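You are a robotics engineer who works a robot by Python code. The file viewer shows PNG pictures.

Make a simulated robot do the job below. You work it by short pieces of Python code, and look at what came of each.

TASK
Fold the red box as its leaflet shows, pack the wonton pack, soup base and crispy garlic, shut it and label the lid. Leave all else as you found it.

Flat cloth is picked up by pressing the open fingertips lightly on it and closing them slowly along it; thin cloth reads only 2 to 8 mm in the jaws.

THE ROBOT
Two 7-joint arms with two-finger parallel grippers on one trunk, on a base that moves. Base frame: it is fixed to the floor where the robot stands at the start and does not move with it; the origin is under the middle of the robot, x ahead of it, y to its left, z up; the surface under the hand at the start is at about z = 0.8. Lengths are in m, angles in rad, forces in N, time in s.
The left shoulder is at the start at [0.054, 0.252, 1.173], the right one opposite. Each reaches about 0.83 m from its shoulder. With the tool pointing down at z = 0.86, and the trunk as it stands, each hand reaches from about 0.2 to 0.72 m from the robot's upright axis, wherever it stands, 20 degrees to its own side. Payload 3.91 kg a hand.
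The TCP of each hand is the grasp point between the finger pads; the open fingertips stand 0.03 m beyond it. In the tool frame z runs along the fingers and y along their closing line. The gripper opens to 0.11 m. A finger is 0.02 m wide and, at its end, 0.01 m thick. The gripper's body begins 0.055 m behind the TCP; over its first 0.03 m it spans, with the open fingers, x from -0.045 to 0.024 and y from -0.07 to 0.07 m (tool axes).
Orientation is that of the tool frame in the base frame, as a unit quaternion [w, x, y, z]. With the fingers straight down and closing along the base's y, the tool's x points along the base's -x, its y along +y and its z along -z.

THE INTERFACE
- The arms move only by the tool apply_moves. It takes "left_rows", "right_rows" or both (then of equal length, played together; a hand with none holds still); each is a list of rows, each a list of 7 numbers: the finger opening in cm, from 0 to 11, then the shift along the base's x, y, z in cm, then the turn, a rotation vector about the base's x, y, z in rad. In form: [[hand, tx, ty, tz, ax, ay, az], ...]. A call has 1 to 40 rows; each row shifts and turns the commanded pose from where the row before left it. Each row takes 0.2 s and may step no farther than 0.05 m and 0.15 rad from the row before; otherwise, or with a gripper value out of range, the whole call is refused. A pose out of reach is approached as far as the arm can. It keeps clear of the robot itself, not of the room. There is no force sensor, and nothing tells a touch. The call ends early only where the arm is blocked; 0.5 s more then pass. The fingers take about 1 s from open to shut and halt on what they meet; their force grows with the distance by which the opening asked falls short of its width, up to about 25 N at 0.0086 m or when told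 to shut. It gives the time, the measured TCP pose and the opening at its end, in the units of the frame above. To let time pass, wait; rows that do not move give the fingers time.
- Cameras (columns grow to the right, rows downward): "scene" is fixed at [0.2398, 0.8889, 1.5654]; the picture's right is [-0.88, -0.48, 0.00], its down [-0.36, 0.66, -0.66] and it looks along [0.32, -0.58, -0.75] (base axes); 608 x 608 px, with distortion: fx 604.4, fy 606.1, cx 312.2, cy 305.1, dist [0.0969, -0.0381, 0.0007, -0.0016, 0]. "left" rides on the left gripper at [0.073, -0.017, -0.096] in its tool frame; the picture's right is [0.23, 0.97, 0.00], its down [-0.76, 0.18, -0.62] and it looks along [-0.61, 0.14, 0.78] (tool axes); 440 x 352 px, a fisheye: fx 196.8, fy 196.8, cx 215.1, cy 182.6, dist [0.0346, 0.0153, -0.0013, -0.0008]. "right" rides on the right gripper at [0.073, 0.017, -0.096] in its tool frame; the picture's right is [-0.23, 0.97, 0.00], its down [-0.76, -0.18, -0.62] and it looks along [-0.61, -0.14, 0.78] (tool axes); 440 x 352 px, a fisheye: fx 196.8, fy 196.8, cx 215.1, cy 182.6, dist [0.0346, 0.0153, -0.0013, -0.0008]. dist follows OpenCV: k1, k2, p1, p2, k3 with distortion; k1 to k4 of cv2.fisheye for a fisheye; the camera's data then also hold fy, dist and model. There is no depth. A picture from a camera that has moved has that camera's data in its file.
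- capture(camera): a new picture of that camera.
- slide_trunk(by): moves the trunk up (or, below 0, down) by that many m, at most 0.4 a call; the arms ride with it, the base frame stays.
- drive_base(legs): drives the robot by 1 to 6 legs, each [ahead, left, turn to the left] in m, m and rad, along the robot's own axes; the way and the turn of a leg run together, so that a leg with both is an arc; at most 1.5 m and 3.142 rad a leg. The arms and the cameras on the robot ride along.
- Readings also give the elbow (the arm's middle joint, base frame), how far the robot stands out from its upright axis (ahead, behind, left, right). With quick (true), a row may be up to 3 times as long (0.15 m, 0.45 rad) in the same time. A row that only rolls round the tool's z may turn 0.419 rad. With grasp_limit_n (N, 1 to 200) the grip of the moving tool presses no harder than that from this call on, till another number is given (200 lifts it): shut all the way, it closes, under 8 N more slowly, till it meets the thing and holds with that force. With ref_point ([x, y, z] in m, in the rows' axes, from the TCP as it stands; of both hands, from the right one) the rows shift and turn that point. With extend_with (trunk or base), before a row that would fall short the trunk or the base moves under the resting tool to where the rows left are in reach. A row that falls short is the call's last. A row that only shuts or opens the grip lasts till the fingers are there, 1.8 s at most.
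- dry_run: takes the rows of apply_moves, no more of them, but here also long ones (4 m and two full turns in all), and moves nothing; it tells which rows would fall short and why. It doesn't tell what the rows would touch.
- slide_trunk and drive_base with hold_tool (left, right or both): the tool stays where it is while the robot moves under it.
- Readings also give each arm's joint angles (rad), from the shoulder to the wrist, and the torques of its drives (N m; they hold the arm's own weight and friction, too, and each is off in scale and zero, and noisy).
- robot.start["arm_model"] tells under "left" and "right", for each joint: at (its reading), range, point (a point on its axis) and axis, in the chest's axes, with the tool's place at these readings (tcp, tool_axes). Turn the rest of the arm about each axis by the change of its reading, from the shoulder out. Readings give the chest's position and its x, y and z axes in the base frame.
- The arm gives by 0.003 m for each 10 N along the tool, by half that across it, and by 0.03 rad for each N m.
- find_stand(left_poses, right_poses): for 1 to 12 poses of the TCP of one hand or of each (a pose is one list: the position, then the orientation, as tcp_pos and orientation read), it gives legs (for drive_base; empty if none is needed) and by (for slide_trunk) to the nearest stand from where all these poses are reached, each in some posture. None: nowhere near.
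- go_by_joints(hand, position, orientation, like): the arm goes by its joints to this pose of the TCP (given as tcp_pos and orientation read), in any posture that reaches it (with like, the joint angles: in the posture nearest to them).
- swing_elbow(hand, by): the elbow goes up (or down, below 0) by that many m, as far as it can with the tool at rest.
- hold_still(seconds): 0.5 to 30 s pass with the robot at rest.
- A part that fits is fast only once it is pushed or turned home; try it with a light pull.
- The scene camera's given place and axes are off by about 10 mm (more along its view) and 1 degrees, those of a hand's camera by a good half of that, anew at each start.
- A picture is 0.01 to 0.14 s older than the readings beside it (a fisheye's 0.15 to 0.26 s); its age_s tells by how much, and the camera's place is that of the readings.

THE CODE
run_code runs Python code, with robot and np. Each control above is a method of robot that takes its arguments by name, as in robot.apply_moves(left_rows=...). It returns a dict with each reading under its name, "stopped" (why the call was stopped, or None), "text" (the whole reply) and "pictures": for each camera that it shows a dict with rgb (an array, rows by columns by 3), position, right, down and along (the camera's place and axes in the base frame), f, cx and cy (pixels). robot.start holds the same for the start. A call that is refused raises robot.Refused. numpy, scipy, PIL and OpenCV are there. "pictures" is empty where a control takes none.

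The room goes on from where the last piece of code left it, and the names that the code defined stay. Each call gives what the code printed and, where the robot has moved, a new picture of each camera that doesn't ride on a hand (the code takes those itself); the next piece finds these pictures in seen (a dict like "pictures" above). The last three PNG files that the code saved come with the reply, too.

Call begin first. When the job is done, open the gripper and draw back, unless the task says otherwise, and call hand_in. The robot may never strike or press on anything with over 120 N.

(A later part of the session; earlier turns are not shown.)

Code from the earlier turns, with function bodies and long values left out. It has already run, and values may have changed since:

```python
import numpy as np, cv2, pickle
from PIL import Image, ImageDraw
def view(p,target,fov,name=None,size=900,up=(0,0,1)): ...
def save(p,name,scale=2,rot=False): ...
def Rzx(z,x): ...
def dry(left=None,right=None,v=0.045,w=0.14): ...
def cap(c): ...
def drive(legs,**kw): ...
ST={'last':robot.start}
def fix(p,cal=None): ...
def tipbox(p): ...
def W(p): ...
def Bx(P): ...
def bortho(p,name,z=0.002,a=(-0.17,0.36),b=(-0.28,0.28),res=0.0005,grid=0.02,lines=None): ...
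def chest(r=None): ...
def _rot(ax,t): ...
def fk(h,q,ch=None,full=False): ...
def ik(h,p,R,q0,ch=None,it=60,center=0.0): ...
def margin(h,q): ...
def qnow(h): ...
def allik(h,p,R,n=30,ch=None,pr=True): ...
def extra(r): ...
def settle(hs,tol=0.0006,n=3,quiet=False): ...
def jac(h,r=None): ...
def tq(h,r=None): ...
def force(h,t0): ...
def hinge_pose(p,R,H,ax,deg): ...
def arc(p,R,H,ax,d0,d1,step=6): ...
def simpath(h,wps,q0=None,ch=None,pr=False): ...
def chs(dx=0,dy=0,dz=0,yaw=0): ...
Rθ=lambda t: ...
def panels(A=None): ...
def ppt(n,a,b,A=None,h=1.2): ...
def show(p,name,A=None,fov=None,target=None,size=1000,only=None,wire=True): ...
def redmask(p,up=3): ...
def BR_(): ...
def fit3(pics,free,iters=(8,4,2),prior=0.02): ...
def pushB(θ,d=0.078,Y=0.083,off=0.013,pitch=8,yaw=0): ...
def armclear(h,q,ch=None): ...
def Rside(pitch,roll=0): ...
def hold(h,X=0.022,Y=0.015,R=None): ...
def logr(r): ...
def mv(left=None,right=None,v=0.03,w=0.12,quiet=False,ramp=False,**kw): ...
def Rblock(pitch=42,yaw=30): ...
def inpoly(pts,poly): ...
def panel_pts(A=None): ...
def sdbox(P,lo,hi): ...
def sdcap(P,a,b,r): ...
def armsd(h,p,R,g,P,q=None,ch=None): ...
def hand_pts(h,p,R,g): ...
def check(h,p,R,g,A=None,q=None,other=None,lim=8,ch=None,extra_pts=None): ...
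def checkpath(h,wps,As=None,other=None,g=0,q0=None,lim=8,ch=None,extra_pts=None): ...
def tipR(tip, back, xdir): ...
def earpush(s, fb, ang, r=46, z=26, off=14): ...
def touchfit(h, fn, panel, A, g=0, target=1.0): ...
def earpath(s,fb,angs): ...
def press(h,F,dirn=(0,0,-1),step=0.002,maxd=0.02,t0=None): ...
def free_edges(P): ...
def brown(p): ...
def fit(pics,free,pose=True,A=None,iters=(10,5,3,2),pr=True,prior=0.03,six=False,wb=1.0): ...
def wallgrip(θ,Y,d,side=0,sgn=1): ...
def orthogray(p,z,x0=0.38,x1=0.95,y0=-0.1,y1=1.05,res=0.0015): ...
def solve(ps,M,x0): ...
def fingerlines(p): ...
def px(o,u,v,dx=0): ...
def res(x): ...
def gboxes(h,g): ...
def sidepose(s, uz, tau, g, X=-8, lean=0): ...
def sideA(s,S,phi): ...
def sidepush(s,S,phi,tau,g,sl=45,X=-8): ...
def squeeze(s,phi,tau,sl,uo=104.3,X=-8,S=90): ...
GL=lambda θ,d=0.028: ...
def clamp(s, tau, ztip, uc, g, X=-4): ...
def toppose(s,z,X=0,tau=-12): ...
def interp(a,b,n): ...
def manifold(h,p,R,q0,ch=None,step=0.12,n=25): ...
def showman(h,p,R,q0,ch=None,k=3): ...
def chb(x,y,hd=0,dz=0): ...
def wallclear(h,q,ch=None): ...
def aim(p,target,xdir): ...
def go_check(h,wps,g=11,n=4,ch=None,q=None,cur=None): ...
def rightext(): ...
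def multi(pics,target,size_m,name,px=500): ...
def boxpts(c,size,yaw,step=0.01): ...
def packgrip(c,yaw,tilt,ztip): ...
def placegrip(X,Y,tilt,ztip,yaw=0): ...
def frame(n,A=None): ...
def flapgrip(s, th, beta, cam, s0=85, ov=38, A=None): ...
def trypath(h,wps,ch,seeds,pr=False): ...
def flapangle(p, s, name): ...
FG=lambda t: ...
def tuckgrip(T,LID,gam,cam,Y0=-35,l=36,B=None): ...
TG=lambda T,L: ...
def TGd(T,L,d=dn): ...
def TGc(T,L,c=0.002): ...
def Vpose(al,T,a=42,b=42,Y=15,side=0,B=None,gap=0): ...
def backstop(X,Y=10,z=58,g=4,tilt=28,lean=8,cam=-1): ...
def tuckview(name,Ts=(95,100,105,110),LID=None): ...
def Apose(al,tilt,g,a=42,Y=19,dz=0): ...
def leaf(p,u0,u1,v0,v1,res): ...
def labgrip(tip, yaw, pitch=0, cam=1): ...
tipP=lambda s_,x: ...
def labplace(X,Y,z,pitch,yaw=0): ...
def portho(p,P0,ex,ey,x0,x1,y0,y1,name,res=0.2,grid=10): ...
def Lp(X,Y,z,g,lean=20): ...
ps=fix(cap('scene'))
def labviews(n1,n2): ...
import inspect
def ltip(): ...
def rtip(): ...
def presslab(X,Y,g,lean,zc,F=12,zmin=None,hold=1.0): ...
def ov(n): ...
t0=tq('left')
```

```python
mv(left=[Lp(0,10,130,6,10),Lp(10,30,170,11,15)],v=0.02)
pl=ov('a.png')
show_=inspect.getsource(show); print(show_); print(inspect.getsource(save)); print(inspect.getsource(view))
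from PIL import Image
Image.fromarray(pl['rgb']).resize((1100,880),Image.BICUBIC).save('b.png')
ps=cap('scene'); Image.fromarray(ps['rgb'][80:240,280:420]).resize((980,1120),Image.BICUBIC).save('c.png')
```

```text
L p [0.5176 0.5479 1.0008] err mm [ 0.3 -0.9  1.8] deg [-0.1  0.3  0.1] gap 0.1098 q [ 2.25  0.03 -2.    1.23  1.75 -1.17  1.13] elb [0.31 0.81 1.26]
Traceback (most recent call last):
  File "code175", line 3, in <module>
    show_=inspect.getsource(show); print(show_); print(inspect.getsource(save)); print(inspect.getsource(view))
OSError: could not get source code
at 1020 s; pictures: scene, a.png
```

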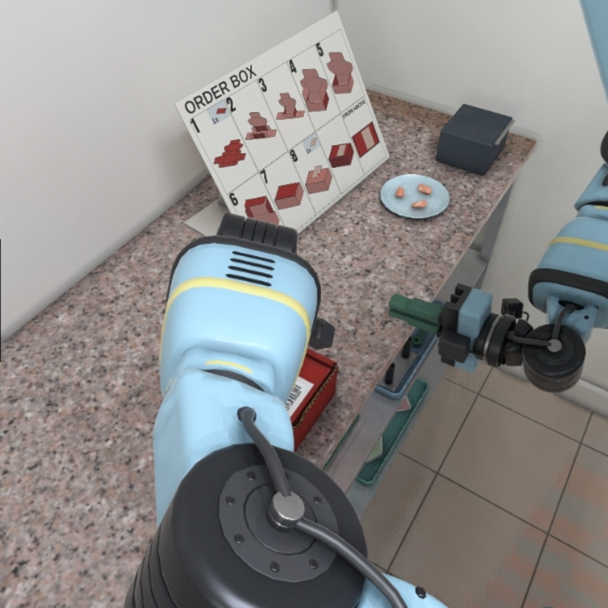

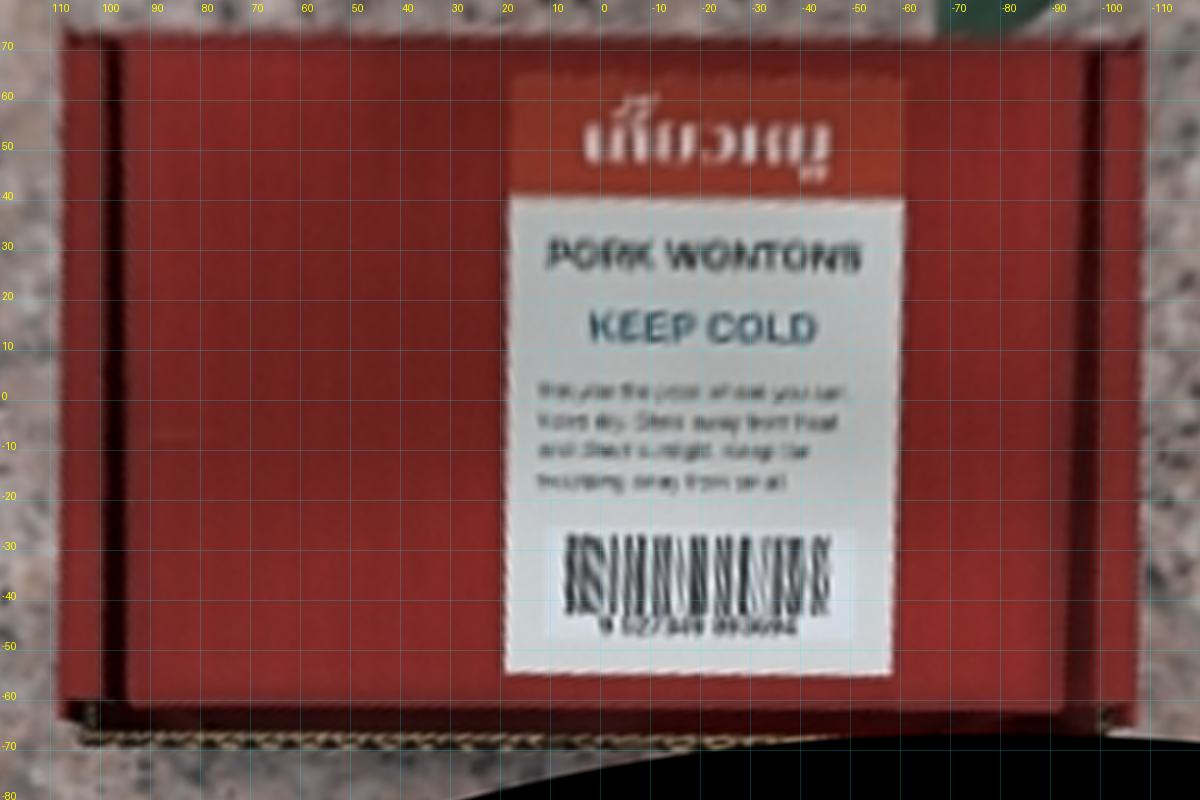

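```python
from PIL import Image
mv(right=[(None,None,8.0,1),(None,None,8.0,4)],quiet=True)
print([l for l in ST['last']['text'].split('\n') if 'stand' in l or 'base' in l][:5])
drive([[-0.25,0,0]])
ST['last']=robot.hold_still(seconds=5)
ps=cap('scene'); s0=robot.start['pictures']['scene']['rgb']
Image.fromarray(np.hstack([s0,ps['rgb']])).resize((1824,912),Image.BICUBIC).save('a.png')
Image.fromarray(ps['rgb'][310:530,145:365]).resize((1100,1100),Image.BICUBIC).save('b.png')
Image.fromarray(ps['rgb'][80:240,280:420]).resize((980,1120),Image.BICUBIC).save('c.png')
```

```text
['stands out: [0.619, 0.28, 0.318, 0.584]']
None [-0.3213, 0.5884, -0.02] [0.619, 0.28, 0.318, 0.584]
L p [0.2732 0.5528 0.999 ] err mm [0. 0. 0.] deg [0. 0. 0.] gap 0.1098 q [ 2.25  0.03 -2.    1.23  1.75 -1.17  1.13] elb [0.06 0.81 1.26]
R p [0.1278 0.3333 0.9357] err mm [0. 0. 0.] deg [0. 0. 0.] gap 0.0798 q [ 1.64  0.96 -2.11  2.35 -0.61 -1.59  0.39] elb [-0.08  0.07  1.09]
at 1029 s; pictures: scene, a.png, b.png, c.png
```

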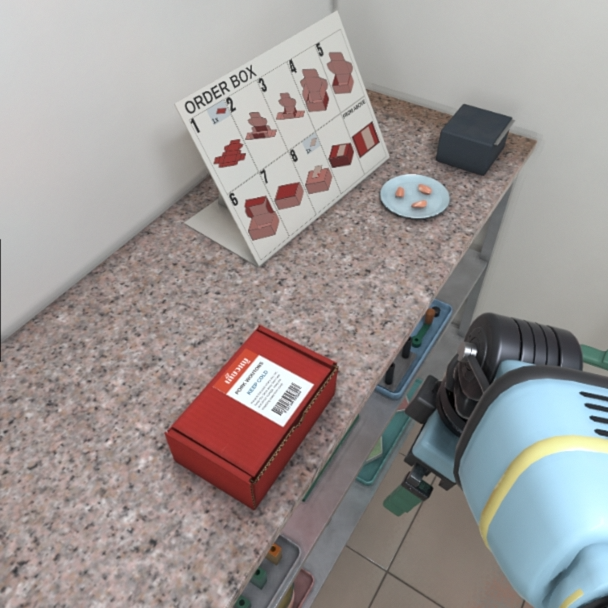

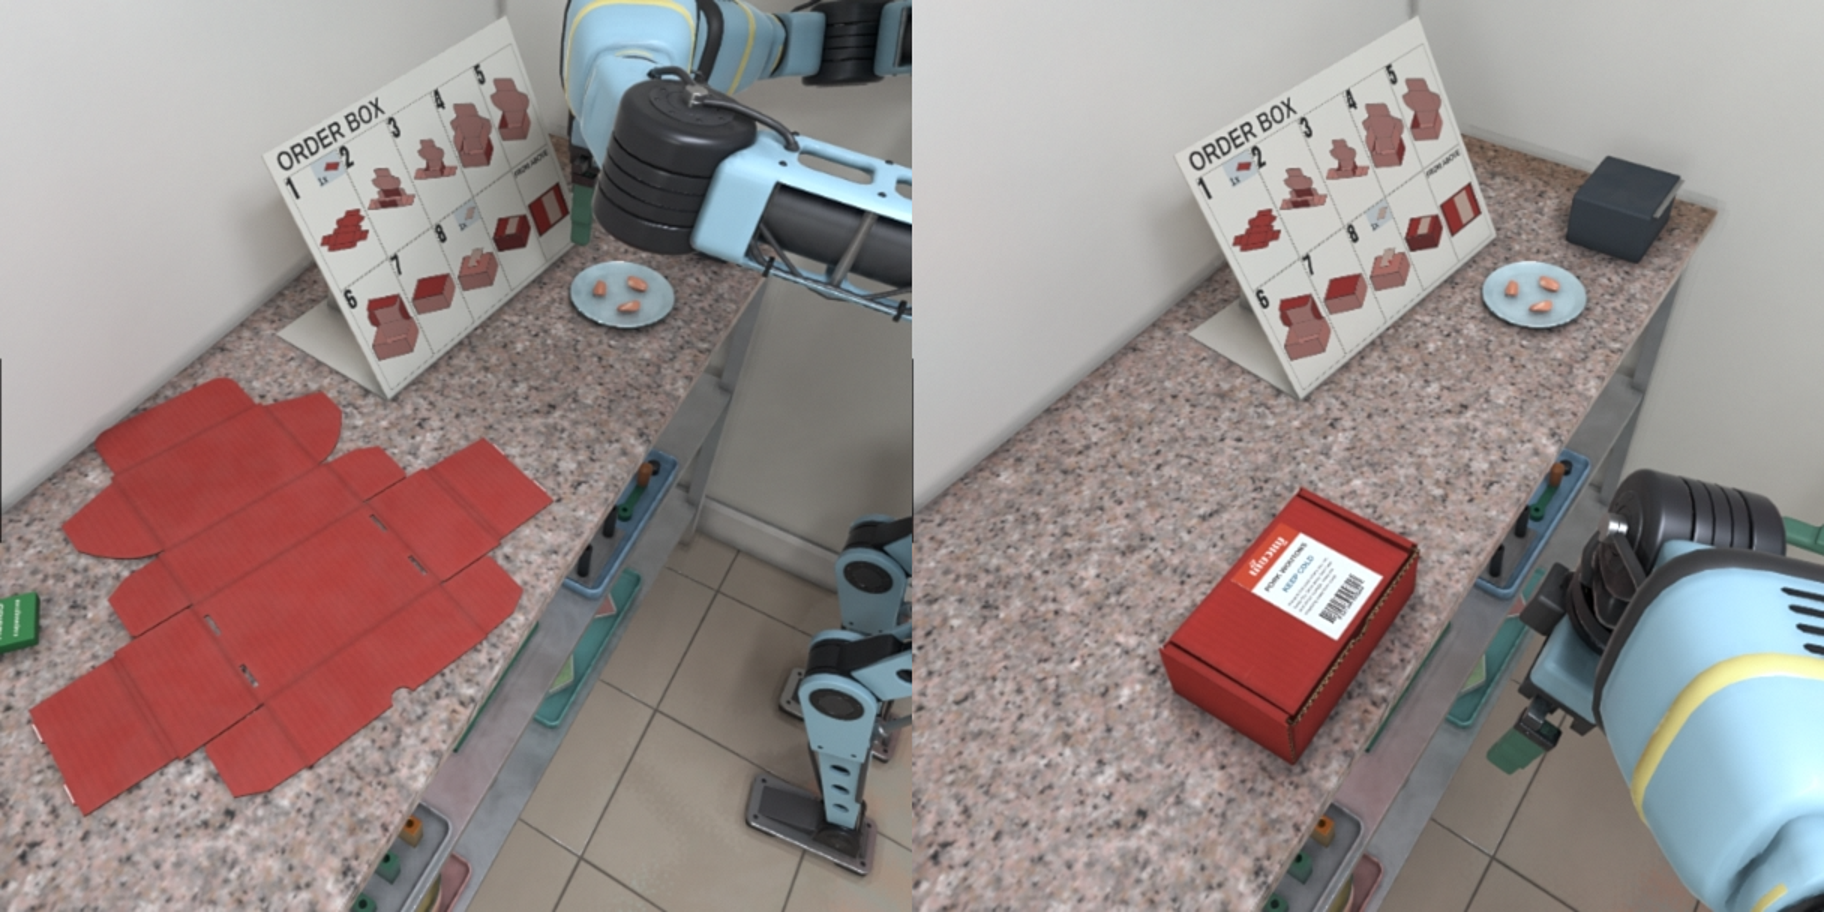

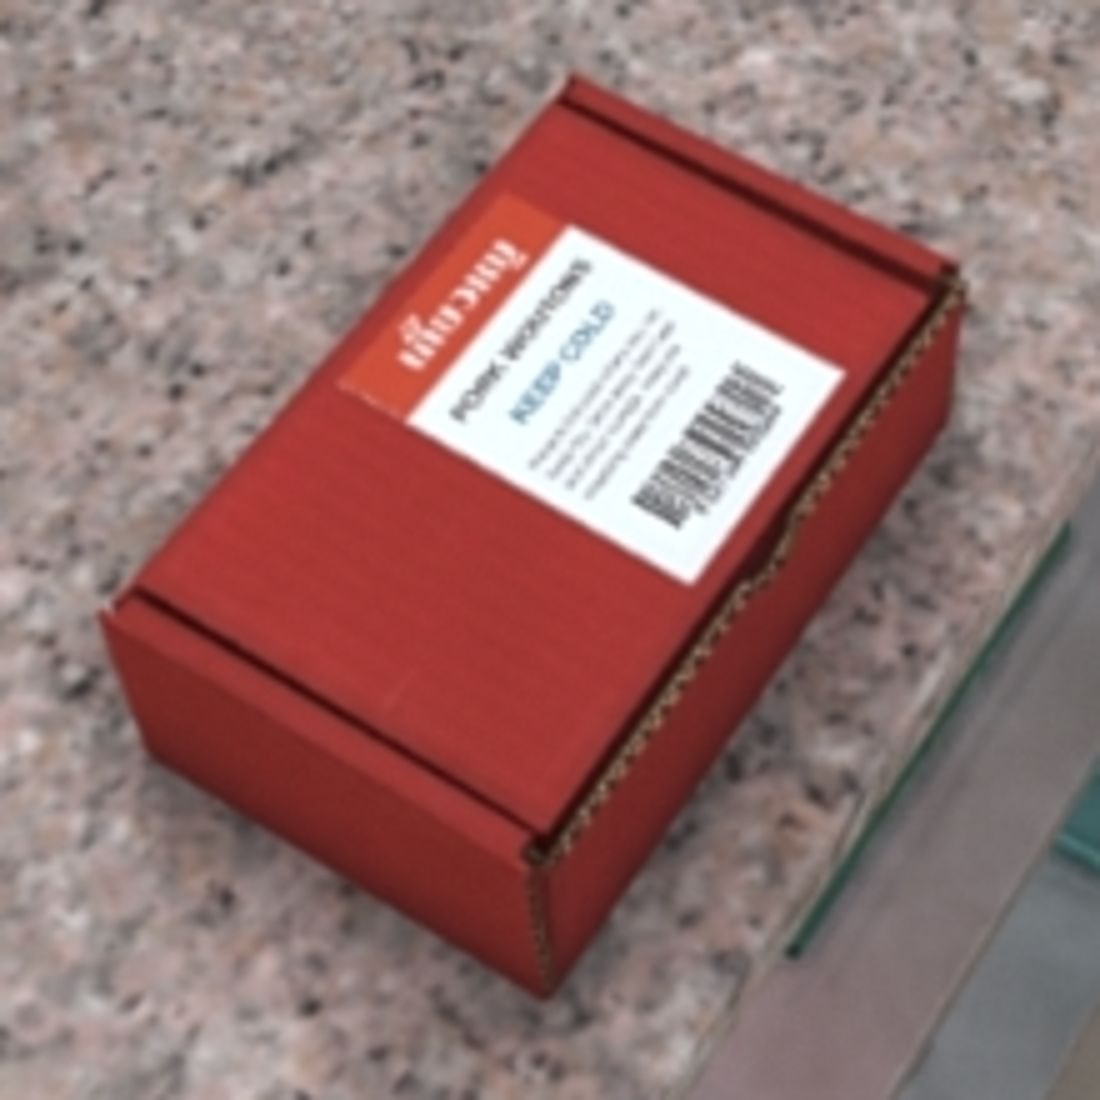

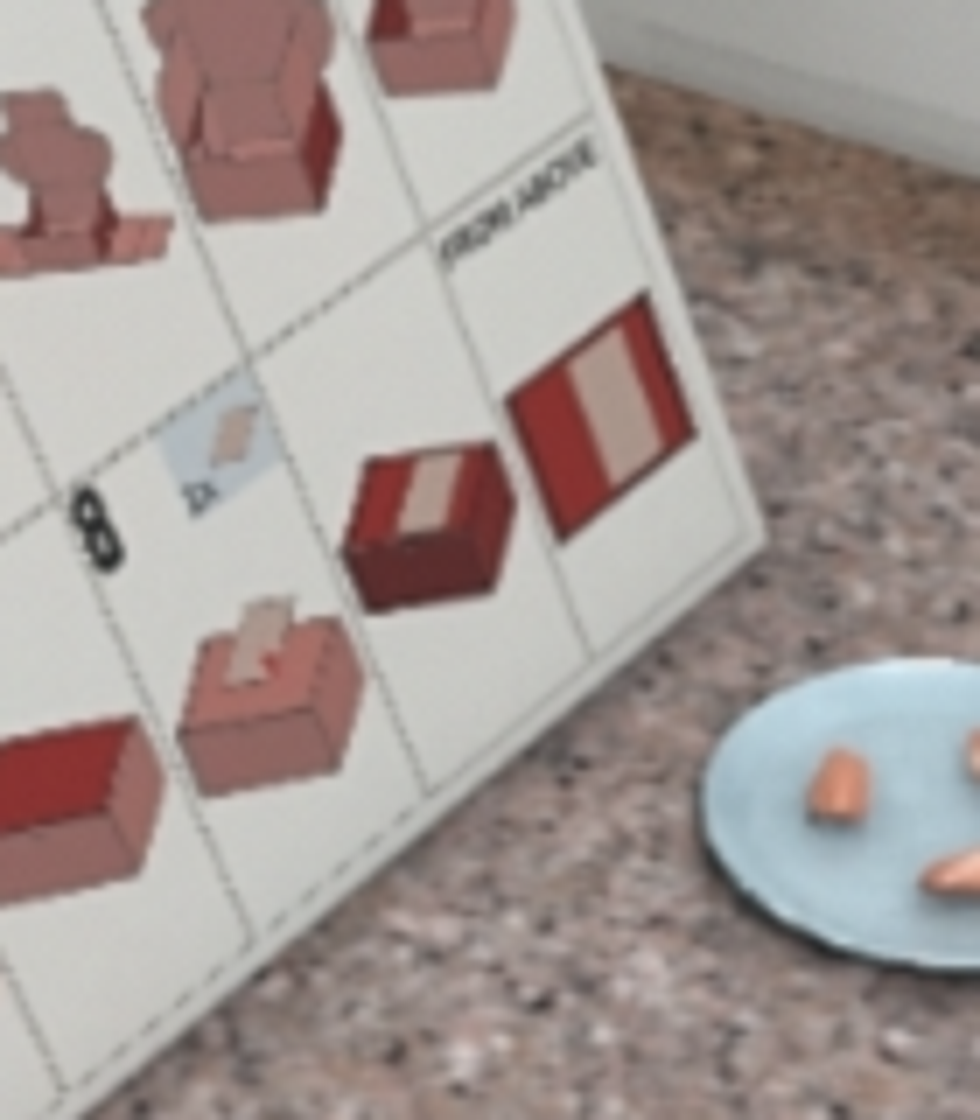

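Request:
hand_in()

```text
Handed in.
```

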